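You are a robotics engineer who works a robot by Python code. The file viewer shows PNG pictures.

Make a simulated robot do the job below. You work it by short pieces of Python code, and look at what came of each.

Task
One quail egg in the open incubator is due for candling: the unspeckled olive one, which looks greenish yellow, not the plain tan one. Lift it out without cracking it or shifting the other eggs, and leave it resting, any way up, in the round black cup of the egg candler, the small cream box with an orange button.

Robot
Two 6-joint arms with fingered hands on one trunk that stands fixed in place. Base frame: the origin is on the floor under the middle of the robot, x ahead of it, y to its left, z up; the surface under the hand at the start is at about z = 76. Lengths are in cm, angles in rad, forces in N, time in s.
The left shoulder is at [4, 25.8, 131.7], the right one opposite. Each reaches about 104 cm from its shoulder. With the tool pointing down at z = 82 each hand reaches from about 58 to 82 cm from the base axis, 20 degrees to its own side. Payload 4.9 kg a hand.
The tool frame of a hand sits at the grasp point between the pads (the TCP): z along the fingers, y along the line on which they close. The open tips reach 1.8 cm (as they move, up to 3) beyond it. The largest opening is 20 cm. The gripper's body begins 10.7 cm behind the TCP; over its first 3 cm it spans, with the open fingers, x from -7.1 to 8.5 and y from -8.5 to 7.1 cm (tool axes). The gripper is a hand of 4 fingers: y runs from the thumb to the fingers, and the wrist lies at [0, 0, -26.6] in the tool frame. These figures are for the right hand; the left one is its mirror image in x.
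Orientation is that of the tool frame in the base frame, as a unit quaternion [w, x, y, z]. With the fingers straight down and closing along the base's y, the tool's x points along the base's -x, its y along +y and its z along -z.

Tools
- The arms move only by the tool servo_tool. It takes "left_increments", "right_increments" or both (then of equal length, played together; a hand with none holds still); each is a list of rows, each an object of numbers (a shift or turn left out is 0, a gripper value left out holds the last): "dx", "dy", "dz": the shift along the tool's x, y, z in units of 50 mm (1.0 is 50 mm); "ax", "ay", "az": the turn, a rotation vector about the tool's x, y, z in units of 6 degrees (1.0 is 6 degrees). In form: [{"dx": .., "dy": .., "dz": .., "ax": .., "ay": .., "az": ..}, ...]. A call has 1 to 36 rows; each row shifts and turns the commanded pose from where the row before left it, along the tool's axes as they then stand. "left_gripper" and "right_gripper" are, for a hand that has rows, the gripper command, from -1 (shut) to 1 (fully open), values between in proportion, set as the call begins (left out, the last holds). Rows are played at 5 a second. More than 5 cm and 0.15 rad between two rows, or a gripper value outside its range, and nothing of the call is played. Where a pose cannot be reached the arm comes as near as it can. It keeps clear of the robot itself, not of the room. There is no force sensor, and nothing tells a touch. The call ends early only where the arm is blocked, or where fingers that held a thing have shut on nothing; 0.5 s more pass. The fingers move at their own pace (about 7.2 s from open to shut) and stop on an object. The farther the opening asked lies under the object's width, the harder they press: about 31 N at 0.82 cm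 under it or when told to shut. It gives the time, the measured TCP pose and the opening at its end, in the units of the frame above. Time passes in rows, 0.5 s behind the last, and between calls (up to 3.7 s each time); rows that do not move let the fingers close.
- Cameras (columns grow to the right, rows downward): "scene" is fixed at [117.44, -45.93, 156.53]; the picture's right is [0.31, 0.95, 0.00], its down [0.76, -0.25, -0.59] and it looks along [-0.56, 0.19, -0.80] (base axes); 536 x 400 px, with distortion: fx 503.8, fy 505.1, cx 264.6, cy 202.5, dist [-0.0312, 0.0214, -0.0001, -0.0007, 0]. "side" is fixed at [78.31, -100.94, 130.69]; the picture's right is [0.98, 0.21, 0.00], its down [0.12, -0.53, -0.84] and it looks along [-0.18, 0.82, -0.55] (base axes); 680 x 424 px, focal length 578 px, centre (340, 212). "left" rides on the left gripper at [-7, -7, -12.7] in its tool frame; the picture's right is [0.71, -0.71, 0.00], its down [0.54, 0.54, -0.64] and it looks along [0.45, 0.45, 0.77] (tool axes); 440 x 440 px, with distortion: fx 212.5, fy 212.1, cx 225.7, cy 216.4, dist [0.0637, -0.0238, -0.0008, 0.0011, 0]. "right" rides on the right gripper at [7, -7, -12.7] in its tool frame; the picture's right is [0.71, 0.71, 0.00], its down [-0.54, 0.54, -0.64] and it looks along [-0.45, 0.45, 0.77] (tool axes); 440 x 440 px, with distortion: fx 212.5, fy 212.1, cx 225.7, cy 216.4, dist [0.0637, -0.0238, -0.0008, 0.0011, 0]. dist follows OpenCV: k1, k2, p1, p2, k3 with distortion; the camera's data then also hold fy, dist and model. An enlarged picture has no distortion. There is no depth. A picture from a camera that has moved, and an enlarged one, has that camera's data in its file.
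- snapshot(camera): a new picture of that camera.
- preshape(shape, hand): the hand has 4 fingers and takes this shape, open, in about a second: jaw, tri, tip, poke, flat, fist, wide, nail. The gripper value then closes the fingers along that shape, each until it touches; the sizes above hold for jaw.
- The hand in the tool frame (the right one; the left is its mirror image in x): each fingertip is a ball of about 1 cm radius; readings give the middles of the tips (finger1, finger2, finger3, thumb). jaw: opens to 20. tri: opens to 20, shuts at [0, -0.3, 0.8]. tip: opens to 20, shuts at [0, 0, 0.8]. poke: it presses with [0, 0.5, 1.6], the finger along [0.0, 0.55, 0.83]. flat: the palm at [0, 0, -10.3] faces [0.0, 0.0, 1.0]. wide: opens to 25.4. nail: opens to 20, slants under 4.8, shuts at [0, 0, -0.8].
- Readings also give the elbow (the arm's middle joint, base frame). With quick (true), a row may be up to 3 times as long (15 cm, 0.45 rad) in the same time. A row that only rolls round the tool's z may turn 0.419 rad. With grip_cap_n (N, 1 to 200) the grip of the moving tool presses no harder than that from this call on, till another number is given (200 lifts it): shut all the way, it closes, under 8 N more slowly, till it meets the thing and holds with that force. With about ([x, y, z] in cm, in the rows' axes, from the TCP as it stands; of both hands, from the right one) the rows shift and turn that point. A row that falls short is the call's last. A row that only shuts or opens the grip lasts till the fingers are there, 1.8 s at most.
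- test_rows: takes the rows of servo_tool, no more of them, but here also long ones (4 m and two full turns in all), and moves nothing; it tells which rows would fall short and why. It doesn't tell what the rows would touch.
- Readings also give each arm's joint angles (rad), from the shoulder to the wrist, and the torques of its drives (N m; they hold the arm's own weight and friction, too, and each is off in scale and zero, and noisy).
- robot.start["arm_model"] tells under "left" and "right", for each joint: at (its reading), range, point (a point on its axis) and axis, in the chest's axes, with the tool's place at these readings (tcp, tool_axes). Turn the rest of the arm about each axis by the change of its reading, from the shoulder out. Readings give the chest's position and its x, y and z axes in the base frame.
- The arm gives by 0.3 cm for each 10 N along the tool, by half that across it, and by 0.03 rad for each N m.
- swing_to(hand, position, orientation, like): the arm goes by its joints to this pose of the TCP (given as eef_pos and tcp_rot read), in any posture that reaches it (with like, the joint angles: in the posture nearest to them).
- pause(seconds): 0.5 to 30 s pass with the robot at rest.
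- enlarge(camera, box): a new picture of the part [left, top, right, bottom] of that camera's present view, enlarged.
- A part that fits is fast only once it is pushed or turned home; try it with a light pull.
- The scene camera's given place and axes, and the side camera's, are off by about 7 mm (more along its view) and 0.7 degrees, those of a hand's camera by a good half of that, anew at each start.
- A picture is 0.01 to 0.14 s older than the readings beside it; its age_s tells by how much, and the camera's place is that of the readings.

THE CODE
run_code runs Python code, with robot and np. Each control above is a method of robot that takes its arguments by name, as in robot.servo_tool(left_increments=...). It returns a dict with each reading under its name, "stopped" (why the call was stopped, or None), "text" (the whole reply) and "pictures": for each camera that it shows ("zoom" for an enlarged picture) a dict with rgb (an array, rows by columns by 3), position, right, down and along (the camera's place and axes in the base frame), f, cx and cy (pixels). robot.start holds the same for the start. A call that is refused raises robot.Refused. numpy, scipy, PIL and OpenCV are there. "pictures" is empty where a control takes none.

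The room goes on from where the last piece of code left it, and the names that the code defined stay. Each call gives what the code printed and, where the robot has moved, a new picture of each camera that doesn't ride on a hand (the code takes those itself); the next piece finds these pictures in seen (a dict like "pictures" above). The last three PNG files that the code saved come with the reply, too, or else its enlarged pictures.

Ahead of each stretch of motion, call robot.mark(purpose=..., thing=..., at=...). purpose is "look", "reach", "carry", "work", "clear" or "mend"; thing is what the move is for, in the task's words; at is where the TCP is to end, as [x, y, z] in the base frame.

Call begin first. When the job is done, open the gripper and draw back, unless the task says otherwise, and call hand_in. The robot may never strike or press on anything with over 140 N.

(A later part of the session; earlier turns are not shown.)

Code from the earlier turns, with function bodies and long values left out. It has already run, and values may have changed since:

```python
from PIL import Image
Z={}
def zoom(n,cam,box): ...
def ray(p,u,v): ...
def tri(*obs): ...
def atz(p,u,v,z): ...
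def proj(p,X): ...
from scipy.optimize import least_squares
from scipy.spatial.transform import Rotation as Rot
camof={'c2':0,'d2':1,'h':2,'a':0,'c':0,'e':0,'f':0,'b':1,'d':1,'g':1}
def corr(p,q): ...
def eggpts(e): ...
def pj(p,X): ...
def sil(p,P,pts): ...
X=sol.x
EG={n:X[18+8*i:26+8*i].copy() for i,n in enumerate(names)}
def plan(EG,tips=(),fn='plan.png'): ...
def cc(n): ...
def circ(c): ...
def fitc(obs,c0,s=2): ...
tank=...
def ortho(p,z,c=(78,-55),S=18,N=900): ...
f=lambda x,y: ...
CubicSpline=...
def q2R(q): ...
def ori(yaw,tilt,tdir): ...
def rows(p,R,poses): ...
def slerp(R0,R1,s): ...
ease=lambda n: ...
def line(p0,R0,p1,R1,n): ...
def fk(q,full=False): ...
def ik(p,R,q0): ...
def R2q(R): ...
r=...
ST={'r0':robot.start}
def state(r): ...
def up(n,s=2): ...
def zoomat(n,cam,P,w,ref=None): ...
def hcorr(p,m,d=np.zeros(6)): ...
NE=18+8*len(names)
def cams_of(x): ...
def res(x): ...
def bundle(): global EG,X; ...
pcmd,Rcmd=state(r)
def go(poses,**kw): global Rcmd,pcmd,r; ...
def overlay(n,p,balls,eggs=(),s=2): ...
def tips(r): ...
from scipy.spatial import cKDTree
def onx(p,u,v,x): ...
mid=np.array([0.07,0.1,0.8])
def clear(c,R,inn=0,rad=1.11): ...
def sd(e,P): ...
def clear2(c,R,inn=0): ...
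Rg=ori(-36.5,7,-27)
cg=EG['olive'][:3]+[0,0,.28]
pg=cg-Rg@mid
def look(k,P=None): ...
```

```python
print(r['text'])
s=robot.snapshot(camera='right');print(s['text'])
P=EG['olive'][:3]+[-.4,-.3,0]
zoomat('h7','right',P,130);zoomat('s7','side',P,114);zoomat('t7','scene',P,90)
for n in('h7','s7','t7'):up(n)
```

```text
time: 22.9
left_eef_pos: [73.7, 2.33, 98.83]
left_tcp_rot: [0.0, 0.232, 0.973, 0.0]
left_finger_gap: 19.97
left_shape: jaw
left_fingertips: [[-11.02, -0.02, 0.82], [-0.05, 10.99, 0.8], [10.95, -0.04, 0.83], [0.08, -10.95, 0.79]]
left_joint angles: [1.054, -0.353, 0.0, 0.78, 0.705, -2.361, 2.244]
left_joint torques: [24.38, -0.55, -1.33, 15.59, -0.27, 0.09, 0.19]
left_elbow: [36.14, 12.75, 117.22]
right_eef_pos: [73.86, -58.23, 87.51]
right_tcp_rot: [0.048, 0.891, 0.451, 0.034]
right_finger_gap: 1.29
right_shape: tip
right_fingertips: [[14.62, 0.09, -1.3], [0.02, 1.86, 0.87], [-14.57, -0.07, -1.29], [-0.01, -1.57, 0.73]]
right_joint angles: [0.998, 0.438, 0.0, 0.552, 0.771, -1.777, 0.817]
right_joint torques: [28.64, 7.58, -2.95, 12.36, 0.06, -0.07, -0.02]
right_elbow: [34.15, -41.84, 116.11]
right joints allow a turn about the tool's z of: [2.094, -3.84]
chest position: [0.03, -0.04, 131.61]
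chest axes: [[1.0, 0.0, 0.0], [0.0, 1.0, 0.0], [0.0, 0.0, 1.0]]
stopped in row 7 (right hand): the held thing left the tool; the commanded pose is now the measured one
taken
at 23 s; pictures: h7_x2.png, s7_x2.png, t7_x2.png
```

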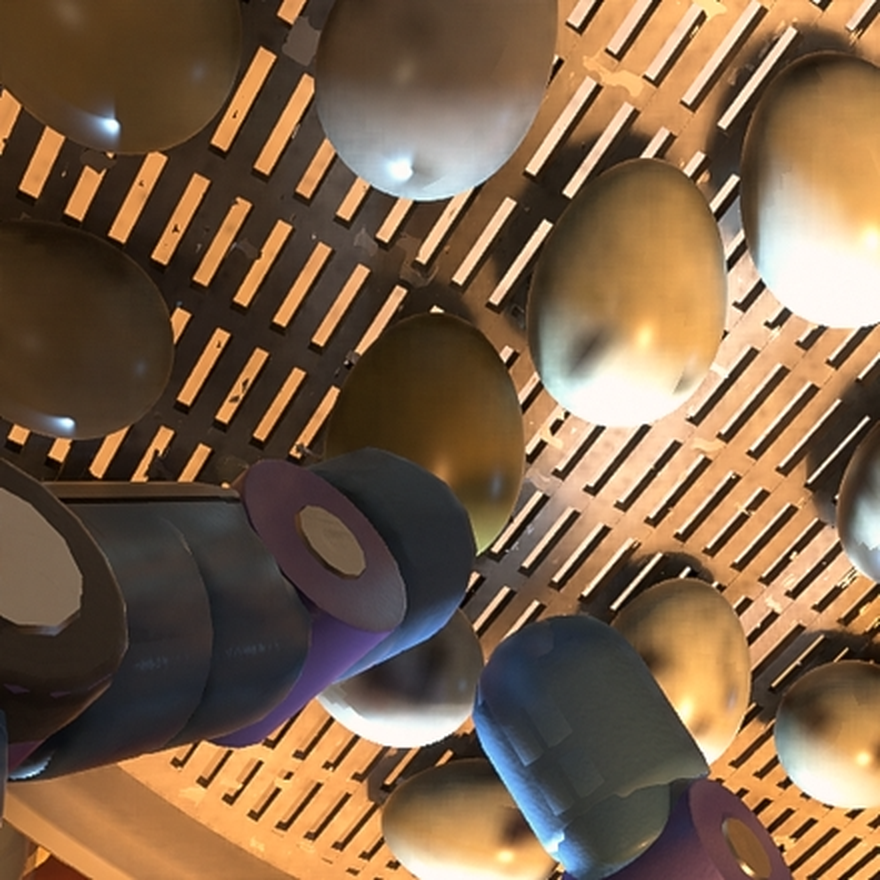

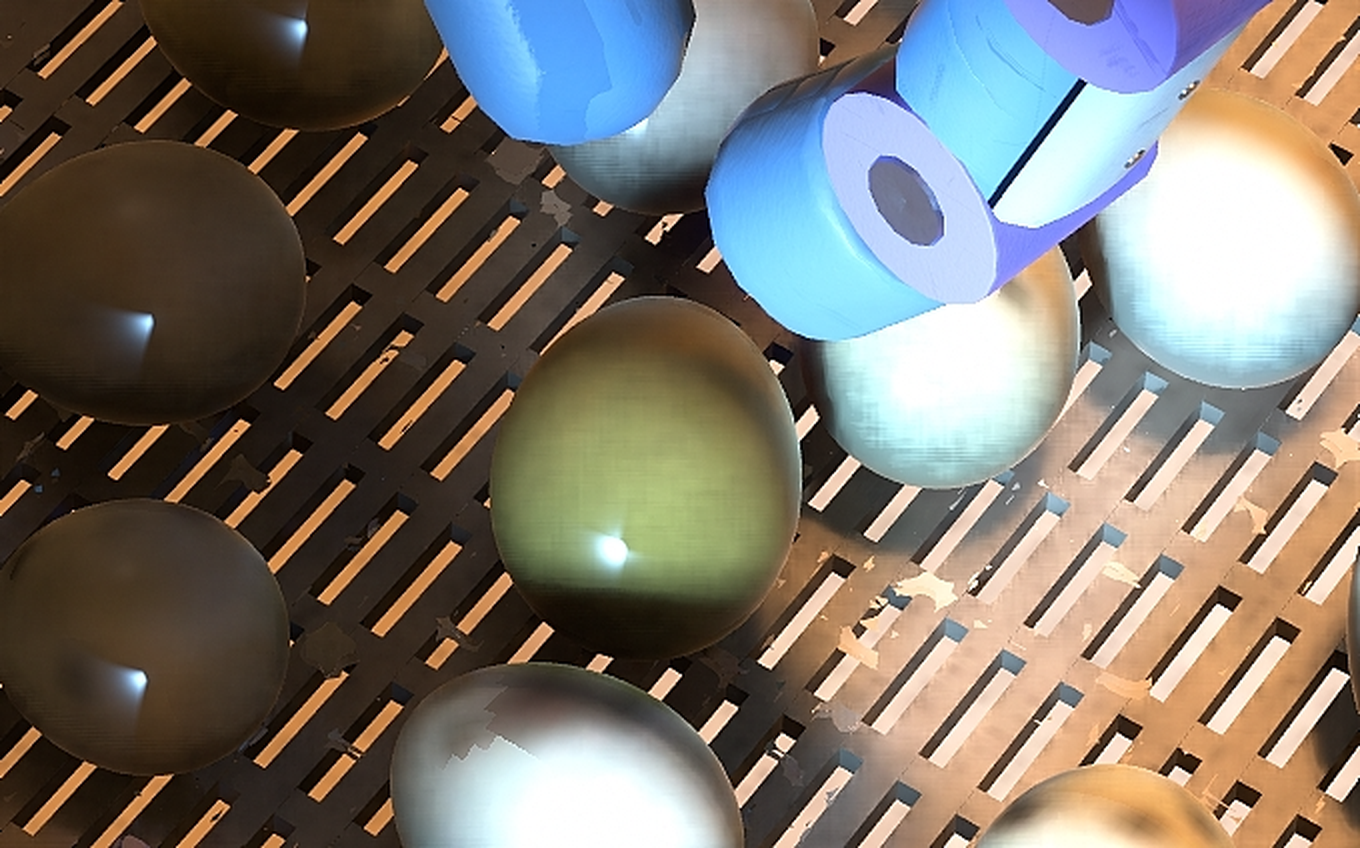

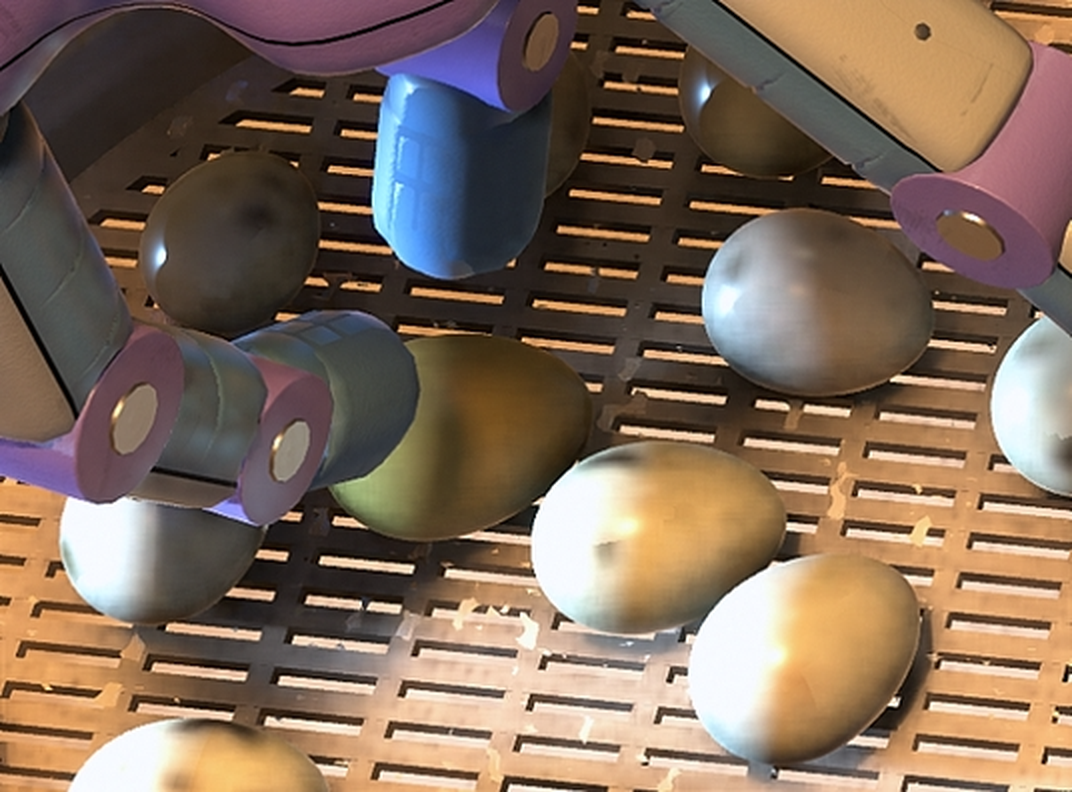

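```python
EG0={n:e.copy() for n,e in EG.items()}
def cvs(k): return {'h%d'%k:hcorr(Z['h%d'%k],X[12:18]),'s%d'%k:corr(Z['s%d'%k],X[6:12]),'t%d'%k:corr(Z['t%d'%k],X[:6])}
def refit(n,ob,cv,e0=None):
    e0=EG[n] if e0 is None else np.array(e0)
    s=least_squares(lambda v:np.concatenate([sil(cv[c],eggpts(np.r_[v,EG0[n][5:]]),(np.array(p)+.5)/2-.5)*(0.3 if c[0]=='h' else 1) for c,p in ob.items()]),e0[:5])
    e=np.r_[s.x,EG0[n][5:]];print(n,e[:3].round(2),np.degrees(e[3:5]).round(1),'bottom',eggpts(e)[:,2].min().round(2),'moved',(e-EG0[n])[:3].round(2),'rms',np.sqrt(np.mean(s.fun**2)).round(2));return e
cv=cvs(7)
EG['olive']=refit('olive',{'s7':[(490,490),(510,395),(560,335),(650,296),(720,316),(775,380),(802,480),(787,565),(735,630),(640,660),(560,630),(508,570)],'t7':[(420,337),(480,333),(550,354),(588,392),(592,420),(580,455),(520,510),(470,535),(420,542),(365,528),(333,495)]},cv)
EG['w1']=refit('w1',{'s7':[(806,360),(830,425),(880,473),(945,489),(1010,468),(1060,405),(1081,325),(1070,265)],'t7':[(531,540),(548,488),(595,452),(660,439),(730,453),(772,488),(786,525),(650,634),(590,622),(548,590)]},cv)
plan(EG)
overlay('h7',cv['h7'],tips(r)[[1,3]],list(EG.values()))
a=np.hstack([Z['h4']['rgb'][80:330,60:360],Z['h5']['rgb'][80:330,60:360]]);a=(255*(a/255.)**.55).astype(np.uint8)
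Image.fromarray(a).resize((1800,750),Image.LANCZOS).save('cmp.png')
```

```text
olive [ 73.85 -58.53  82.23] [92.1  7.2] bottom 80.86 moved [-0.44 -0.5  -0.06] rms 0.77
w1 [ 76.21 -56.13  82.11] [88.1 15.6] bottom 80.83 moved [-0.15 -0.12  0.01] rms 1.23
at 23 s; pictures: plan.png, h7_o.png, cmp.png
```

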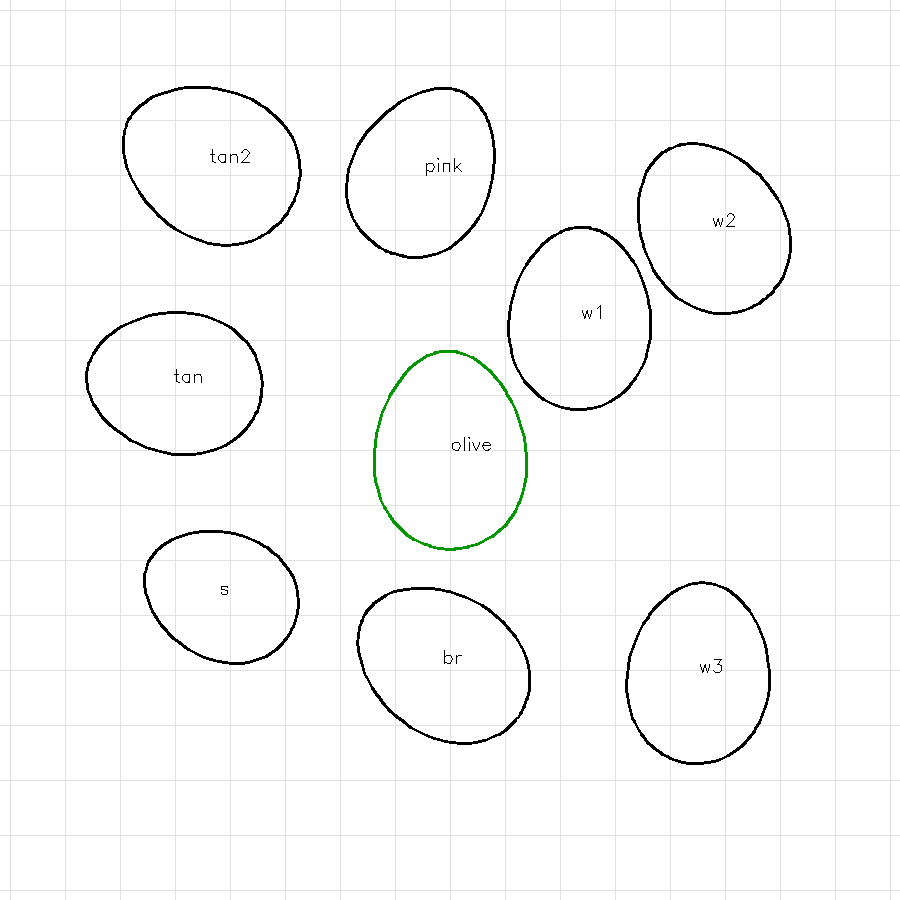

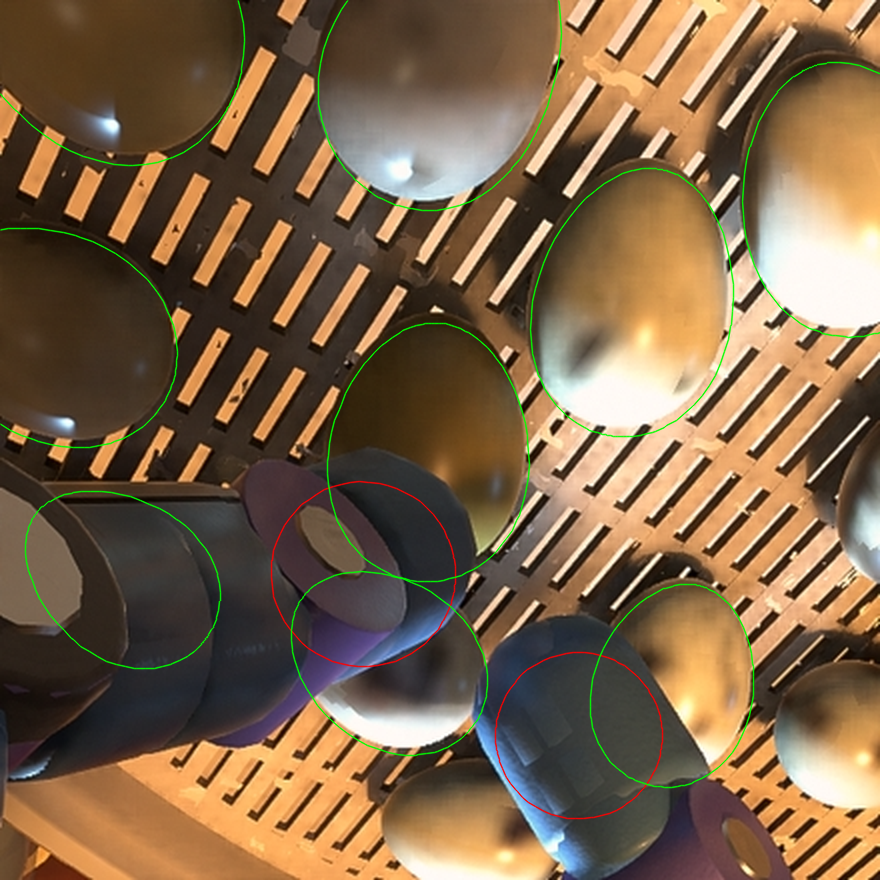

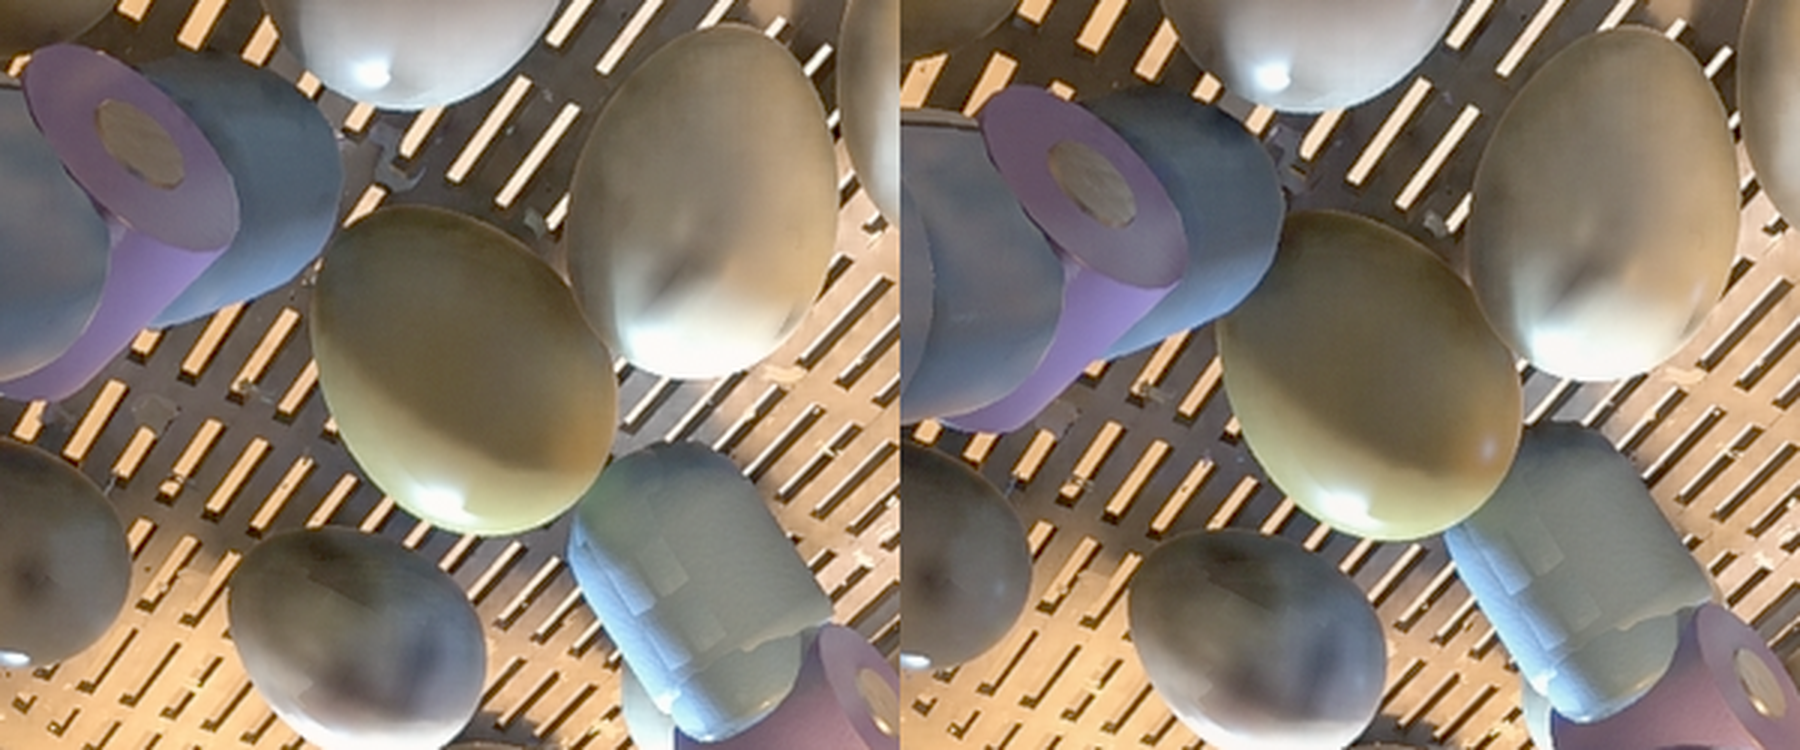

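```python
th_,ph_=np.meshgrid(np.linspace(0,np.pi,160),np.linspace(0,2*np.pi,240,endpoint=False));th_=th_.ravel();ph_=ph_.ravel()
def eggfine(e):
    x,y,z,yaw,pit,A,B,k=e;t=np.cos(th_);r_=B*np.sin(th_)*(1-k*t)
    return Rot.from_euler('ZY',[yaw,pit]).apply(np.stack([A*t,r_*np.cos(ph_),r_*np.sin(ph_)],1))+[x,y,z]
def angles(K,c,R,rad=0.9):
    cs=[];ns=[];hs=[]
    for sg in(1,-1):
        h=np.arange(3.4,1.5,-.01);P=c+sg*h[:,None]*R[:,1];d,i=K.query(P);j=np.argmax(d<rad)
        cs.append(K.data[i[j]]);ns.append((P[j]-cs[-1])/d[j]);hs.append(h[j])
    u=cs[0]-cs[1];u/=np.linalg.norm(u)
    return [np.degrees((R.T@(n-sg*u))[[0,2]]).round(0).tolist() for n,sg in zip(ns,(1,-1))],np.round(hs,2)
K0=cKDTree(eggfine(EG0['olive']))
for c in([74.23,-58.12,82.34],[74.35,-58.12,82.47],[74.29,-58.04,82.57]):print('first try',angles(K0,np.array(c),Rg))
K1=cKDTree(eggfine(EG['olive']));KD={n:cKDTree(eggpts(e)) for n,e in EG.items()}
for yaw in(-40,-35,-30,-25,-10,-5,0,5):
    R_=ori(yaw,7,-27)
    for lat in(-.2,-.1,0):
        c=EG['olive'][:3]+lat*R_[:,0]+[0,0,.05];an,h=angles(K1,c,R_);c=c+R_[:,1]*(h[0]-h[1])/2
        print(yaw,lat,an,h,clear2(c,R_,3.365-(h.mean()+.21+.15)))
```

```text
first try ([[1.0, 3.0], [-10.0, -10.0]], array([2.68, 2.66]))
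first try ([[3.0, 1.0], [-7.0, -14.0]], array([2.57, 2.76]))
first try ([[4.0, -2.0], [-6.0, -17.0]], array([2.64, 2.65]))
-40 -0.2 [[8.0, -1.0], [-18.0, -2.0]] [2.54 2.34] {'f2': {'olive': 0.17, 'br': 0.5, 'w3': 0.31, 'floor': 0.64, 'k_w3': 0.46}, 'th': {'olive': 0.13, 'tan': -0.14, 'tan2': 0.72, 'floor': 0.01, 'k_tan': -0.19, 'k_tan2': 0.46}}
-40 -0.1 [[12.0, 1.0], [-16.0, -3.0]] [2.53 2.36] {'f2': {'olive': 0.16, 'br': 0.6, 'w3': 0.32, 'floor': 0.64, 'k_w3': 0.47}, 'th': {'olive': 0.13, 'tan': -0.06, 'tan2': 0.66, 'floor': 0.02, 'k_tan': -0.11, 'k_tan2': 0.42}}
-40 0 [[15.0, 1.0], [-17.0, -4.0]] [2.51 2.38] {'f2': {'olive': 0.16, 'br': 0.7, 'w3': 0.34, 'floor': 0.64, 'k_w3': 0.47}, 'th': {'olive': 0.13, 'pink': 0.94, 'tan': 0.02, 'tan2': 0.6, 'floor': 0.02, 'k_tan': -0.03, 'k_tan2': 0.39}}
-35 -0.2 [[9.0, 0.0], [-18.0, -1.0]] [2.5  2.31] {'f2': {'olive': 0.16, 'br': 0.75, 'w3': 0.36, 'floor': 0.64, 'k_w3': 0.45}, 'th': {'olive': 0.13, 'tan': -0.35, 'tan2': 0.94, 'floor': 0.02, 'k_tan': -0.42, 'k_tan2': 0.58}}
-35 -0.1 [[11.0, -0.0], [-16.0, -2.0]] [2.49 2.33] {'f2': {'olive': 0.16, 'br': 0.84, 'w3': 0.39, 'floor': 0.64, 'k_w3': 0.47}, 'th': {'olive': 0.13, 'tan': -0.29, 'tan2': 0.87, 'floor': 0.01, 'k_tan': -0.37, 'k_tan2': 0.52}}
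-35 0 [[13.0, -0.0], [-14.0, -2.0]] [2.48 2.35] {'f2': {'olive': 0.16, 'br': 0.94, 'w3': 0.41, 'floor': 0.64, 'k_w3': 0.46}, 'th': {'olive': 0.13, 'tan': -0.21, 'tan2': 0.81, 'floor': 0.01, 'k_tan': -0.31, 'k_tan2': 0.46}}
-30 -0.2 [[9.0, -0.0], [-14.0, -2.0]] [2.47 2.29] {'f2': {'olive': 0.17, 'br': 0.99, 'w3': 0.45, 'floor': 0.64, 'k_w3': 0.42}, 'th': {'olive': 0.13, 'tan': -0.53, 'floor': 0.02, 'k_tan': -0.5, 'k_tan2': 0.8}}
-30 -0.1 [[11.0, -1.0], [-12.0, -3.0]] [2.46 2.3 ] {'f2': {'olive': 0.16, 'w3': 0.49, 'floor': 0.64, 'k_w3': 0.44}, 'th': {'olive': 0.13, 'tan': -0.47, 'floor': 0.02, 'k_tan': -0.49, 'k_tan2': 0.73}}
-30 0 [[14.0, -1.0], [-13.0, -3.0]] [2.45 2.32] {'f2': {'olive': 0.16, 'w3': 0.53, 'floor': 0.64, 'k_w3': 0.45}, 'th': {'olive': 0.13, 'tan': -0.41, 'floor': 0.01, 'k_tan': -0.47, 'k_tan2': 0.64}}
-25 -0.2 [[9.0, -1.0], [-13.0, -1.0]] [2.43 2.27] {'f2': {'olive': 0.16, 'w3': 0.6, 'floor': 0.64, 'k_w3': 0.49}, 'th': {'olive': 0.13, 'tan': -0.65, 'floor': 0.02, 'k_tan': -0.43}}
-25 -0.1 [[11.0, 1.0], [-11.0, -2.0]] [2.42 2.28] {'f2': {'olive': 0.16, 'w1': 0.91, 'w3': 0.65, 'floor': 0.64, 'k_w3': 0.52}, 'th': {'olive': 0.13, 'tan': -0.61, 'floor': 0.02, 'k_tan': -0.42}}
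-25 0 [[13.0, 1.0], [-9.0, -3.0]] [2.41 2.29] {'f2': {'olive': 0.16, 'w1': 0.82, 'w3': 0.71, 'floor': 0.64, 'k_w3': 0.56}, 'th': {'olive': 0.13, 'tan': -0.57, 'floor': 0.02, 'k_tan': -0.45, 'k_tan2': 0.91}}
-10 -0.2 [[7.0, -1.0], [-7.0, -2.0]] [2.34 2.26] {'f2': {'olive': 0.16, 'w1': 0.32, 'floor': 0.62}, 'th': {'olive': 0.14, 's': 0.98, 'tan': -0.63, 'floor': 0.04, 'k_tan': -0.41}}
-10 -0.1 [[9.0, -1.0], [-5.0, -2.0]] [2.33 2.26] {'f2': {'olive': 0.16, 'w1': 0.22, 'floor': 0.62}, 'th': {'olive': 0.13, 'tan': -0.66, 'floor': 0.04, 'k_tan': -0.41}}
-10 0 [[11.0, -1.0], [-3.0, -2.0]] [2.32 2.26] {'f2': {'olive': 0.16, 'w1': 0.13, 'floor': 0.61}, 'th': {'olive': 0.13, 'tan': -0.68, 'floor': 0.04, 'k_tan': -0.39}}
-5 -0.2 [[5.0, -2.0], [-4.0, -1.0]] [2.31 2.27] {'f2': {'olive': 0.16, 'w1': 0.09, 'floor': 0.61}, 'th': {'olive': 0.14, 's': 0.74, 'tan': -0.5, 'floor': 0.05, 'k_tan': -0.43}}
-5 -0.1 [[7.0, -2.0], [-2.0, -1.0]] [2.31 2.27] {'f2': {'olive': 0.16, 'w1': -0.01, 'floor': 0.61}, 'th': {'olive': 0.14, 's': 0.84, 'tan': -0.55, 'floor': 0.05, 'k_tan': -0.41}}
-5 0 [[9.0, 1.0], [-1.0, -2.0]] [2.3  2.27] {'f2': {'olive': 0.16, 'w1': -0.11, 'floor': 0.6}, 'th': {'olive': 0.14, 's': 0.93, 'tan': -0.6, 'floor': 0.04, 'k_tan': -0.4}}
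0 -0.2 [[3.0, 0.0], [-2.0, -0.0]] [2.29 2.28] {'f2': {'olive': 0.16, 'w1': -0.14, 'floor': 0.6}, 'th': {'olive': 0.14, 's': 0.51, 'tan': -0.32, 'floor': 0.07, 'k_tan': -0.42}}
0 -0.1 [[5.0, 0.0], [-0.0, -1.0]] [2.29 2.28] {'f2': {'olive': 0.17, 'w1': -0.24, 'floor': 0.59}, 'th': {'olive': 0.14, 's': 0.6, 'tan': -0.39, 'floor': 0.06, 'k_tan': -0.45}}
0 0 [[7.0, -0.0], [2.0, -1.0]] [2.28 2.27] {'f2': {'olive': 0.16, 'w1': -0.34, 'floor': 0.59}, 'th': {'olive': 0.13, 's': 0.7, 'tan': -0.45, 'floor': 0.06, 'k_tan': -0.47}}
5 -0.2 [[1.0, 0.0], [0.0, -2.0]] [2.27 2.3 ] {'f2': {'olive': 0.16, 'w1': -0.37, 'floor': 0.59}, 'th': {'olive': 0.14, 's': 0.27, 'tan': -0.11, 'floor': 0.08, 'k_tan': -0.23}}
5 -0.1 [[3.0, -1.0], [2.0, 0.0]] [2.27 2.29] {'f2': {'olive': 0.16, 'w1': -0.47, 'floor': 0.58}, 'th': {'olive': 0.13, 's': 0.36, 'tan': -0.19, 'floor': 0.07, 'k_tan': -0.3}}
5 0 [[4.0, -1.0], [4.0, 0.0]] [2.27 2.29] {'f2': {'olive': 0.16, 'w1': -0.57, 'floor': 0.57}, 'th': {'olive': 0.13, 's': 0.45, 'tan': -0.26, 'floor': 0.07, 'k_tan': -0.36}}
at 23 s; pictures: none, as the robot has not moved
```

```python
up('a');up('b')
for k,tp,fp in((2,(225,408),(745,802)),(4,(213,256),(708,627)),(5,(247,283),(697,613)),(6,(312,391),(628,628))):
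    pm,Rm=state(ST['r%d'%k]);p=hcorr(Z['h%d'%k],X[12:18])
    print(k,ST['r%d'%k]['right_finger_gap'],onx(p,tp[0]/2,tp[1]/2,1.03),onx(p,fp[0]/2,fp[1]/2,1.09),(Rm.T@(Z['h%d'%k]['position']-pm)).round(2))
zoomat('rim','right',[72,-71,82],200);up('rim')
```

```text
2 4.49 [ 1.03 -4.46 -1.37] [ 1.09  5.33 -0.94] [  7.03  -6.79 -12.83]
4 4.05 [ 1.03 -4.36 -1.24] [ 1.09  5.23 -0.73] [  7.14  -6.99 -12.89]
5 3.08 [ 1.03 -3.86 -1.23] [ 1.09  4.97 -0.6 ] [  7.14  -6.99 -12.89]
6 1.29 [ 1.03 -2.72 -1.01] [ 1.09  3.37 -0.75] [  7.05  -6.99 -12.67]
at 23 s; pictures: a_x2.png, b_x2.png, rim_x2.png
```

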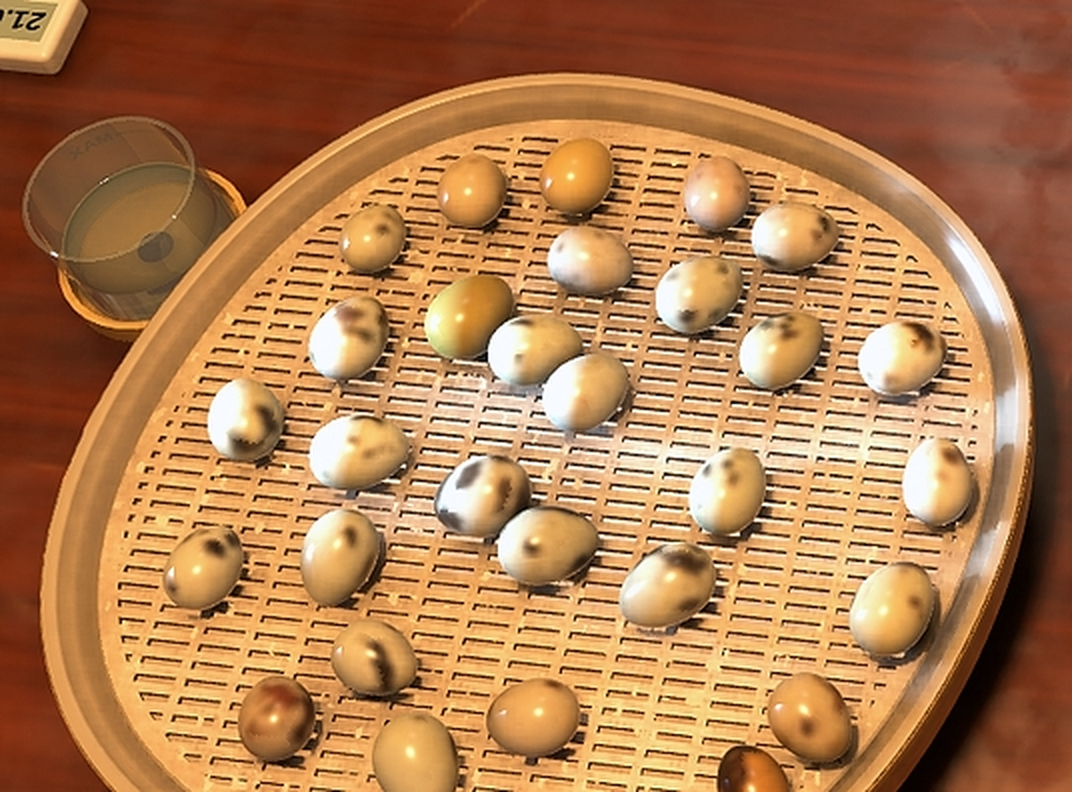

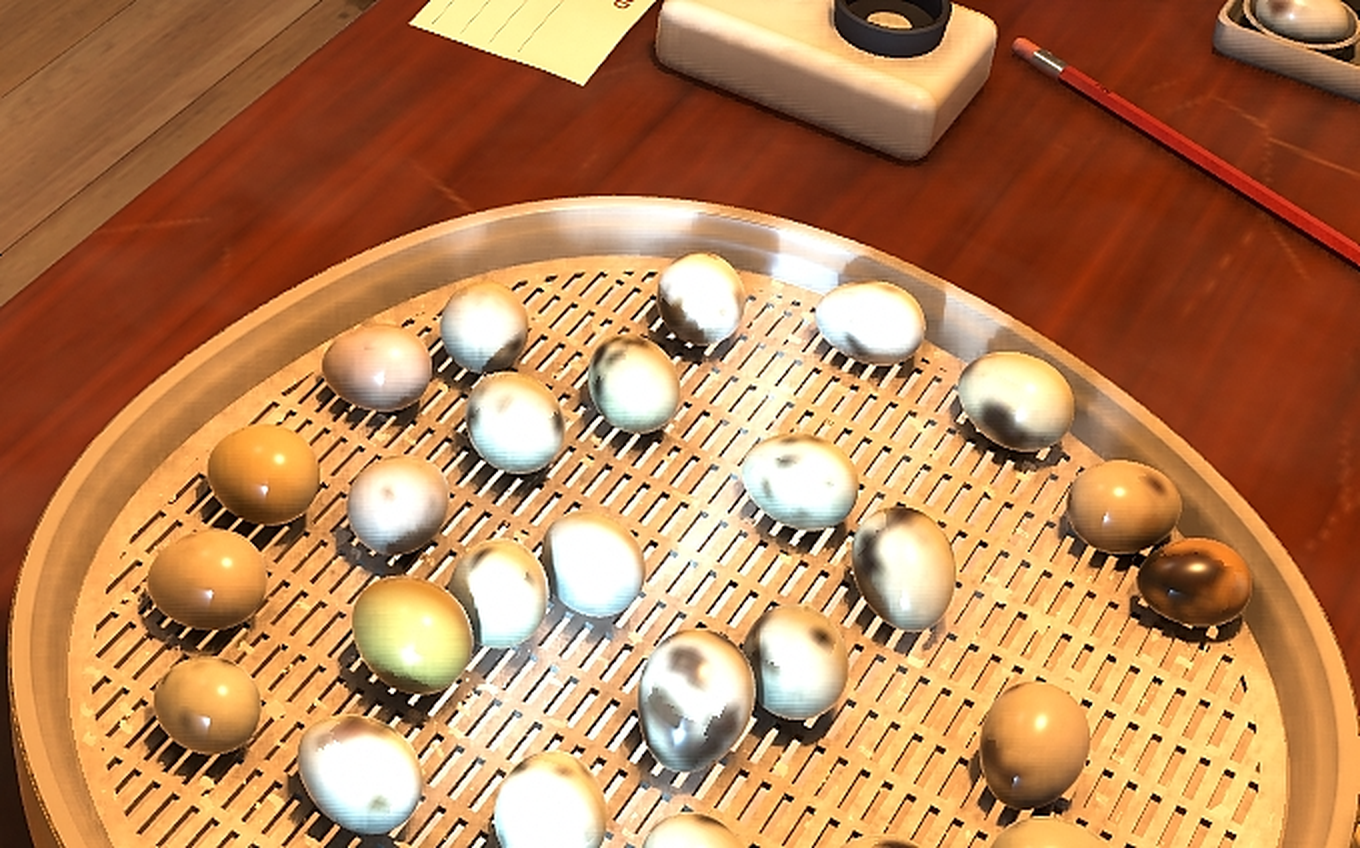

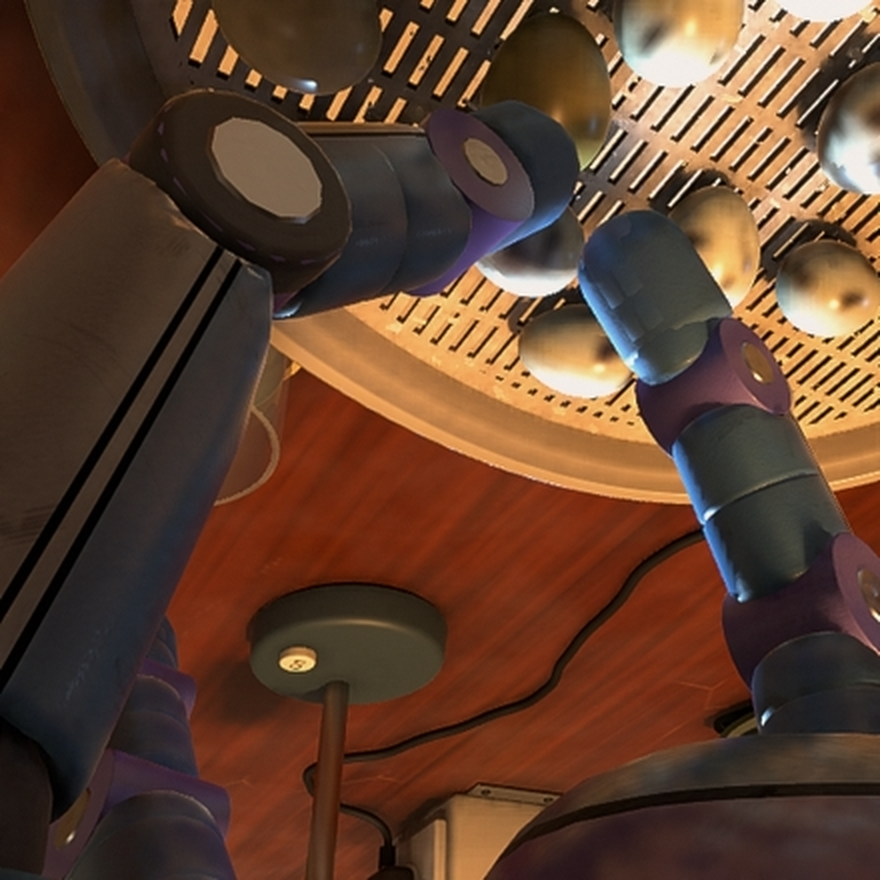

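```python
ca={'a':corr(Z['a'],X[:6]),'b':corr(Z['b'],X[6:12])}
O={'A':({'a':[(751,237),(765,210),(795,200),(828,213),(838,235),(825,260),(790,272),(762,262)],'b':[(440,330),(452,298),(490,281),(518,295),(529,325),(515,358),(480,373),(452,360)]},(74.6,-46,80)),
'B':({'a':[(739,358),(752,328),(790,311),(815,321),(824,342),(810,372),(775,390),(748,380)],'b':[(588,378),(598,347),(628,334),(663,350),(680,390),(668,422),(638,434),(603,417)]},(79.1,-47.5,110)),
'C':({'a':[(655,300),(670,270),(708,255),(735,266),(743,287),(728,318),(692,334),(665,323)],'b':[(466,420),(478,386),(510,371),(548,387),(565,425),(552,460),(518,474),(482,460)]},(75.9,-50,110)),
'D':({'a':[(684,192),(693,166),(716,155),(741,168),(750,197),(740,222),(717,232),(692,220)],'b':[(322,368),(338,336),(378,323),(416,337),(431,368),(416,398),(380,411),(340,398)]},(71.9,-48.5,170)),
'E':({'a':[(858,362),(872,335),(910,320),(937,331),(945,352),(930,381),(895,395),(868,385)],'b':[(657,302),(668,270),(702,253),(733,268),(745,300),(733,332),(700,346),(670,333)]},(80.8,-43.2,100))}
for n,(ob,i0) in O.items():
    s=least_squares(lambda e:np.concatenate([sil(ca[c],eggpts(e),(np.array(p)+.5)/2-.5) for c,p in ob.items()]+[[(e[4]-.3)/.2,(e[7]-.1)/.03]]),[i0[0],i0[1],82.1,np.radians(i0[2]),.3,1.65,1.28,.1])
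    EG[n]=s.x;EG0[n]=s.x.copy();print(n,s.x.round(2),eggpts(s.x)[:,2].min().round(2))
KD={n:cKDTree(eggpts(e)) for n,e in EG.items()}
pi_=corr(Z['i'],X[:6]);prim=hcorr(Z['rim'],X[12:18])
rimS=[(ca['a'],u/2,v/2) for u,v in[(41,600),(50,520),(75,440),(110,375)]]+[(pi_,u/2,v/2) for u,v in[(225,790),(310,657),(400,545),(522,412),(650,305),(800,213)]]
rimH=[(prim,u/2,v/2) for u,v in[(272,348),(350,400),(450,452),(560,488),(680,505),(860,490)]]
for z in(81.9,82.2,82.5,82.8):
    A_=np.array([atz(*o,z) for o in rimS]);B_=np.array([atz(*o,z) for o in rimH])
    print(z,(B_[:5,1]-CubicSpline(A_[::-1,0],A_[::-1,1])(B_[:5,0])).round(2))
print(np.array([atz(*o,82.2) for o in rimS]))
def cc(n): return corr(Z[n],X[6*camof[n]:6*camof[n]+6]) if camof[n]<2 else hcorr(Z[n],X[12:18],X[NE:NE+6])
tank=fitc({'i':[(29,410),(60,315),(160,233),(275,206),(370,237),(411,320),(370,430),(280,497),(160,527),(70,495)],'j':[(94,350),(120,280),(210,252),(330,280),(420,360),(442,440),(410,505),(325,532),(200,495),(120,420)]},[66,-72,85,3.5]);print('tank',tank)
print('idle to tank in grip',np.linalg.norm(circ(tank[0])-tips(ST['r5'])[2],axis=1).min())
```

```text
A [ 74.73 -45.92  82.12   1.46   0.33   1.67   1.3    0.09] 80.82
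B [ 79.16 -47.39  82.09   1.95   0.17   1.65   1.29   0.09] 80.81
C [ 76.02 -49.8   82.21   1.95   0.31   1.7    1.36   0.09] 80.85
D [ 71.85 -48.37  82.1    3.05   0.23   1.61   1.26   0.1 ] 80.85
E [ 80.87 -43.26  82.08   1.68   0.2    1.64   1.29   0.1 ] 80.8
Traceback (most recent call last):
  File "code27", line 16, in <module>
    print(z,(B_[:5,1]-CubicSpline(A_[::-1,0],A_[::-1,1])(B_[:5,0])).round(2))
                      ~~~~~~~~~~~^^^^^^^^^^^^^^^^^^^^^^^
ValueError: `x` must be strictly increasing sequence.
at 23 s; pictures: none, as the robot has not moved
```

```python
pol=lambda P:(np.arctan2(P[:,1]+55,P[:,0]-81)%(2*np.pi),np.hypot(P[:,1]+55,P[:,0]-81))
for z in(81.9,82.2,82.5,82.8):
    A_=np.array([atz(*o,z) for o in rimS]);B_=np.array([atz(*o,z) for o in rimH])
    a1,r1=pol(A_);a2,r2=pol(B_);i=np.argsort(a1)
    print(z,(r2-CubicSpline(a1[i],r1[i])(a2)).round(2))
def cc(n): return corr(Z[n],X[6*camof[n]:6*camof[n]+6]) if camof[n]<2 else hcorr(Z[n],X[12:18],X[NE:NE+6])
tank=fitc({'i':[(29,410),(60,315),(160,233),(275,206),(370,237),(411,320),(370,430),(280,497),(160,527),(70,495)],'j':[(94,350),(120,280),(210,252),(330,280),(420,360),(442,440),(410,505),(325,532),(200,495),(120,420)]},[66,-72,85,3.5]);print('tank',tank)
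print('idle to tank in grip',np.linalg.norm(circ(tank[0])-tips(ST['r5'])[2],axis=1).min())
A_=np.array([atz(*o,82.3) for o in rimS]);a1,r1=pol(A_);i=np.argsort(a1);an=np.linspace(a1.min(),a1.max(),300);rr=CubicSpline(a1[i],r1[i])(an)
RIM=np.concatenate([np.stack([81+(rr-d)*np.cos(an),-55+(rr-d)*np.sin(an),82.3+0*an],1) for d in(0,.3,.6)])
KO=dict(KD,rim=cKDTree(RIM),tank=cKDTree(circ(tank[0])))
def idle(c,R):
    out={}
    for sg in(1,-1):
        L=np.concatenate([np.linspace([sg*x,0,z],[sg*6,0,-11.3],30) for x,z in((14.63,-1.39),(14.05,-.87),(13.43,-.38))])-[0,.1,.8]
        P=c+L@R.T
        for n,k in KO.items():
            v=round(float(k.query(P)[0].min()-1.05),2)
            if v<.8:out[n]=v
    return out
def ori2(yaw,tilt,lean):
    return ori(yaw,tilt,yaw)@Rot.from_rotvec([0,np.radians(lean),0]).as_matrix()
def ev(yaw,lean,lat,dz,m=.15):
    for tilt in np.arange(4,14,.25):
        R_=ori2(yaw,tilt,lean);c=EG['olive'][:3]+lat*R_[:,0]*[1,1,0]+[0,0,dz]
        if np.linalg.norm(c-27.4*R_[:,2]-[4,-25.81,131.7])<77.0:break
    an,h=angles(K1,c,R_,1.0);c=c+R_[:,1]*(h[0]-h[1])/2
    cl=clear2(c,R_,3.365-(h.mean()+m))
    print(yaw,lean,lat,dz,'tilt',tilt,an,h,{k:{n:v for n,v in d.items() if v<.6 and n!='olive'} for k,d in cl.items()},'idle',idle(c,R_))
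print('wrist dist first try',np.linalg.norm(cg-27.4*Rg[:,2]-[4,-25.81,131.7]),ori2(0,0,5)[:,0])
for yaw in(-45,-12,-8,-4,0,4):
    for lean in(0,2,4): ev(yaw,lean,-.33 if yaw>-20 else 0,.15)
```

```text
81.9 [  0.02   0.19   0.13  -0.13   0.21 -11.  ]
82.2 [-0.03  0.08 -0.22 -0.37 -0.03 -9.92]
82.5 [-0.08 -0.03 -0.46 -0.57 -0.31 -9.3 ]
82.8 [-0.13 -0.13 -0.63 -0.77 -0.59 -8.79]
tank (array([ 64.51, -70.52,  82.39,   3.22]), np.float64(0.63))
idle to tank in grip 1.2767227111892516
wrist dist first try 77.16922780292376 [0.         0.9961947  0.08715574]
-45 0 0 0.15 tilt 7.75 [[13.0, -2.0], [-16.0, -5.0]] [2.63 2.53] {'f2': {'br': 0.48, 'w3': 0.54}, 'th': {'tan': 0.33, 'tan2': 0.49, 'floor': 0.08, 'k_tan': 0.34, 'k_tan2': 0.48}} idle {'tank': 0.23}
-45 2 0 0.15 tilt 7.0 [[13.0, -2.0], [-16.0, -5.0]] [2.63 2.53] {'f2': {'br': 0.47, 'w3': 0.49}, 'th': {'tan': 0.31, 'tan2': 0.57, 'floor': 0.11, 'k_tan': 0.31, 'k_tan2': 0.55}} idle {'tank': -0.11}
-45 4 0 0.15 tilt 6.25 [[14.0, -2.0], [-15.0, -7.0]] [2.63 2.52] {'f2': {'br': 0.47, 'w3': 0.45, 'k_w3': 0.57}, 'th': {'tan': 0.3, 'floor': 0.15, 'k_tan': 0.29}} idle {'tank': -0.31}
-12 0 -0.33 0.15 tilt 7.5 [[3.0, -2.0], [-9.0, -4.0]] [2.44 2.35] {'f2': {'w1': 0.52}, 'th': {'tan': -0.51, 'floor': 0.11, 'k_tan': -0.3}} idle {'A': -0.16}
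-12 2 -0.33 0.15 tilt 8.25 [[3.0, -3.0], [-8.0, -5.0]] [2.44 2.36] {'f2': {'w1': 0.53}, 'th': {'tan': -0.53, 'floor': 0.08, 'k_tan': -0.35}} idle {'A': 0.09}
-12 4 -0.33 0.15 tilt 8.75 [[3.0, -2.0], [-8.0, -5.0]] [2.43 2.36] {'f2': {'w1': 0.53}, 'th': {'tan': -0.54, 'floor': 0.06, 'k_tan': -0.36}} idle {'A': 0.38, 'rim': 0.64}
-8 0 -0.33 0.15 tilt 7.75 [[2.0, -3.0], [-7.0, -5.0]] [2.42 2.36] {'f2': {'w1': 0.35}, 'th': {'tan': -0.42, 'floor': 0.1, 'k_tan': -0.31}} idle {'A': -0.7}
-8 2 -0.33 0.15 tilt 8.5 [[2.0, -2.0], [-7.0, -4.0]] [2.41 2.37] {'f2': {'w1': 0.35}, 'th': {'tan': -0.44, 'floor': 0.07, 'k_tan': -0.35}} idle {'A': -0.35, 'rim': 0.61}
-8 4 -0.33 0.15 tilt 9.25 [[2.0, -3.0], [-7.0, -5.0]] [2.41 2.37] {'f2': {'w1': 0.36}, 'th': {'tan': -0.45, 'floor': 0.04, 'k_tan': -0.38}} idle {'A': 0.04, 'rim': 0.39}
-4 0 -0.33 0.15 tilt 8.0 [[2.0, -1.0], [-6.0, -4.0]] [2.39 2.37] {'f2': {'w1': 0.18}, 'th': {'s': 0.59, 'tan': -0.3, 'floor': 0.09, 'k_tan': -0.37}} idle {'A': -0.83}
-4 2 -0.33 0.15 tilt 9.0 [[2.0, -3.0], [-6.0, -4.0]] [2.39 2.38] {'f2': {'w1': 0.19}, 'th': {'s': 0.55, 'tan': -0.32, 'floor': 0.05, 'k_tan': -0.41}} idle {'A': -0.41, 'rim': 0.59}
-4 4 -0.33 0.15 tilt 10.0 [[1.0, -3.0], [-6.0, -3.0]] [2.38 2.38] {'f2': {'w1': 0.19}, 'th': {'s': 0.5, 'tan': -0.32, 'floor': 0.0, 'k_tan': -0.44}} idle {'A': 0.02, 'rim': 0.37}
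0 0 -0.33 0.15 tilt 8.5 [[0.0, -3.0], [-2.0, -4.0]] [2.37 2.39] {'f2': {'w1': 0.01}, 'th': {'s': 0.39, 'tan': -0.17, 'floor': 0.07, 'k_tan': -0.33}} idle {'A': -0.46, 'rim': 0.54}
0 2 -0.33 0.15 tilt 9.5 [[1.0, -2.0], [-5.0, -2.0]] [2.37 2.39] {'f2': {'w1': 0.02}, 'th': {'s': 0.34, 'tan': -0.17, 'floor': 0.02, 'k_tan': -0.34}} idle {'A': -0.07, 'rim': 0.2}
0 4 -0.33 0.15 tilt 10.75 [[0.0, -2.0], [-4.0, -3.0]] [2.36 2.4 ] {'f2': {'w1': 0.03}, 'th': {'s': 0.28, 'tan': -0.18, 'floor': -0.03, 'k_tan': -0.37}} idle {'A': 0.34, 'rim': -0.06}
4 0 -0.33 0.15 tilt 8.75 [[-1.0, -2.0], [-1.0, -2.0]] [2.35 2.41] {'f2': {'w1': -0.16}, 'th': {'s': 0.19, 'tan': 0.0, 'floor': 0.05, 'k_tan': -0.17}} idle {'A': 0.2, 'rim': 0.22}
4 2 -0.33 0.15 tilt 10.25 [[-2.0, -2.0], [-1.0, -2.0]] [2.35 2.41] {'f2': {'w1': -0.14}, 'th': {'s': 0.13, 'tan': -0.0, 'floor': -0.01, 'k_tan': -0.19}} idle {'A': 0.53, 'rim': -0.23}
4 4 -0.33 0.15 tilt 11.5 [[-1.0, -4.0], [-3.0, -2.0]] [2.34 2.42] {'f2': {'w1': -0.13}, 'th': {'s': 0.05, 'tan': -0.0, 'floor': -0.07, 'k_tan': -0.19}} idle {'rim': -0.65}
at 23 s; pictures: none, as the robot has not moved
```

```python
cv4=cvs(4)
ob2={'s4':[(779,630),(793,578),(787,675),(830,730),(893,753),(838,540)],'t4':[(385,537),(428,548),(452,575),(459,610),(445,648)]}
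obT={'s4':[(385,403),(425,428),(465,431),(515,416),(552,372),(563,325)],'t4':[(520,290),(540,330),(585,350),(630,335),(660,300)]}
TF=[]
for ob,t in zip((ob2,obT),tips(ST['r4'])[[1,3]]):
    s=least_squares(lambda c:np.concatenate([sil(cv4[v],eggpts([*c,0,0,1.11,1.11,0]),(np.array(p)+.5)/2-.5) for v,p in ob.items()]),t);TF.append(s.x)
print(np.round(TF,2),'mid minus commanded',(np.mean(TF,0)-cg).round(2))
for yaw in(3,5,7):
    for lean in(-1.5,-.5):
        for lat in(-.28,-.38): ev(yaw,lean,lat,.1,.22)
```

```text
[[ 76.85 -59.85  82.85]
 [ 71.81 -56.16  82.19]] mid minus commanded [ 0.04  0.03 -0.05]
3 -1.5 -0.28 0.1 tilt 7.75 [[-1.0, -2.0], [-1.0, -1.0]] [2.37 2.39] {'f2': {'w1': -0.17}, 'th': {'s': 0.28, 'tan': -0.13, 'floor': 0.04, 'k_tan': -0.29}} idle {'A': -0.22, 'rim': 0.55}
3 -1.5 -0.38 0.1 tilt 8.0 [[-3.0, -2.0], [-2.0, -3.0]] [2.37 2.39] {'f2': {'w1': -0.07}, 'th': {'s': 0.19, 'tan': -0.06, 'floor': 0.03, 'k_tan': -0.24}} idle {'A': -0.25, 'D': 0.76, 'rim': 0.57}
3 -0.5 -0.28 0.1 tilt 8.25 [[-2.0, -0.0], [-1.0, -3.0]] [2.37 2.4 ] {'f2': {'w1': -0.17}, 'th': {'s': 0.26, 'tan': -0.13, 'floor': 0.02, 'k_tan': -0.29}} idle {'A': -0.08, 'rim': 0.33}
3 -0.5 -0.38 0.1 tilt 8.5 [[-3.0, -3.0], [-2.0, -1.0]] [2.37 2.39] {'f2': {'w1': -0.07}, 'th': {'s': 0.17, 'tan': -0.06, 'floor': 0.01, 'k_tan': -0.23}} idle {'A': -0.11, 'rim': 0.35}
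5 -1.5 -0.28 0.1 tilt 8.0 [[-1.0, 0.0], [1.0, -3.0]] [2.36 2.4 ] {'f2': {'w1': -0.26}, 'th': {'s': 0.18, 'tan': -0.05, 'floor': 0.03, 'k_tan': -0.2}} idle {'A': 0.17, 'D': 0.73, 'rim': 0.48}
5 -1.5 -0.38 0.1 tilt 8.0 [[-2.0, -2.0], [-4.0, -2.0]] [2.36 2.4 ] {'f2': {'w1': -0.16}, 'th': {'s': 0.1, 'tan': 0.03, 'floor': 0.03, 'k_tan': -0.12}} idle {'A': 0.14, 'D': 0.64, 'rim': 0.49}
5 -0.5 -0.28 0.1 tilt 8.5 [[-1.0, -1.0], [-2.0, -2.0]] [2.36 2.4 ] {'f2': {'w1': -0.26}, 'th': {'s': 0.15, 'tan': -0.04, 'floor': 0.0, 'k_tan': -0.2}} idle {'A': 0.3, 'rim': 0.25}
5 -0.5 -0.38 0.1 tilt 8.75 [[-2.0, -1.0], [-4.0, -1.0]] [2.36 2.4 ] {'f2': {'w1': -0.16}, 'th': {'s': 0.07, 'tan': 0.03, 'floor': -0.01, 'k_tan': -0.13}} idle {'A': 0.28, 'D': 0.74, 'rim': 0.26}
7 -1.5 -0.28 0.1 tilt 8.0 [[-3.0, -1.0], [0.0, -2.0]] [2.36 2.41] {'f2': {'w1': -0.35}, 'th': {'s': 0.09, 'tan': 0.05, 'floor': 0.03, 'k_tan': -0.09}} idle {'A': 0.58, 'D': 0.66, 'rim': 0.48}
7 -1.5 -0.38 0.1 tilt 8.25 [[-4.0, -1.0], [-2.0, -1.0]] [2.35 2.41] {'f2': {'w1': -0.25}, 'th': {'s': -0.0, 'tan': 0.13, 'floor': 0.01, 'k_tan': -0.02}} idle {'A': 0.56, 'D': 0.58, 'rim': 0.48}
7 -0.5 -0.28 0.1 tilt 8.75 [[-3.0, -2.0], [0.0, -1.0]] [2.35 2.41] {'f2': {'w1': -0.34}, 'th': {'s': 0.05, 'tan': 0.05, 'floor': -0.01, 'k_tan': -0.09}} idle {'A': 0.7, 'D': 0.75, 'rim': 0.25}
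7 -0.5 -0.38 0.1 tilt 9.0 [[-5.0, -2.0], [-1.0, -2.0]] [2.35 2.41] {'f2': {'w1': -0.24}, 'th': {'s': -0.04, 'tan': 0.13, 'floor': -0.02, 'k_tan': -0.02}} idle {'A': 0.67, 'D': 0.67, 'rim': 0.25}
at 23 s; pictures: none, as the robot has not moved
```

```python
Rg=ori2(4.5,8.25,-1);cg=EG['olive'][:3]-.34*Rg[:,0]*[1,1,0]+[0,0,.12]-.02*Rg[:,1]
pg=cg-Rg@mid-[.04,.03,-.05]
pcmd,Rcmd=state(r)
n=12;ps=[]
for i in range(1,n+1):
    s=(1-np.cos(np.pi*min(1,i/10)))/2;u=((1-np.cos(np.pi*i/n))/2)**1.5
    p=pcmd+(pg+[0,0,2.2]-pcmd)*[s,s,u];ps.append((p,slerp(Rcmd,Rg,s)))
print(robot.test_rows(right_increments=rows(pcmd,Rcmd,ps+[(pg,Rg)]))['text'])
robot.mark(purpose='mend',thing='the unspeckled olive quail egg',at=pg.round(1).tolist())
go(ps,right_gripper=-0.70)
ST['r8']=r;cv=look(8)
```

```text
every row is in reach
right fingertips at the last pose, as now bent (base frame): [[72.3, -44.4, 84.1], [75.1, -58.9, 82.4], [74.5, -73.5, 84.6], [72.5, -59.1, 82.1]]
t 25.9 stopped None pos [ 73.58 -59.08  85.31] err [-0.03 -0.1  -0.06] [ 0.0047 -0.0011  0.0011] gap 3.0
tips tool [[14.62, 0.09, -1.3], [0.04, 2.53, 0.77], [-14.57, -0.07, -1.29], [-0.01, -2.48, 0.77]]
tips base [[72.35, -44.5, 86.42], [76.18, -58.84, 84.91], [74.45, -73.61, 86.76], [71.25, -59.28, 84.19]]
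[0.983, 0.468, 0.0, 0.504, 0.82, -1.684, 0.021] [27.98, 8.9, -2.76, 12.51, 0.29, 0.03, 0.03]
at 26 s; pictures: scene, side, h8_o.png, s8_o.png, t8_o.png
```

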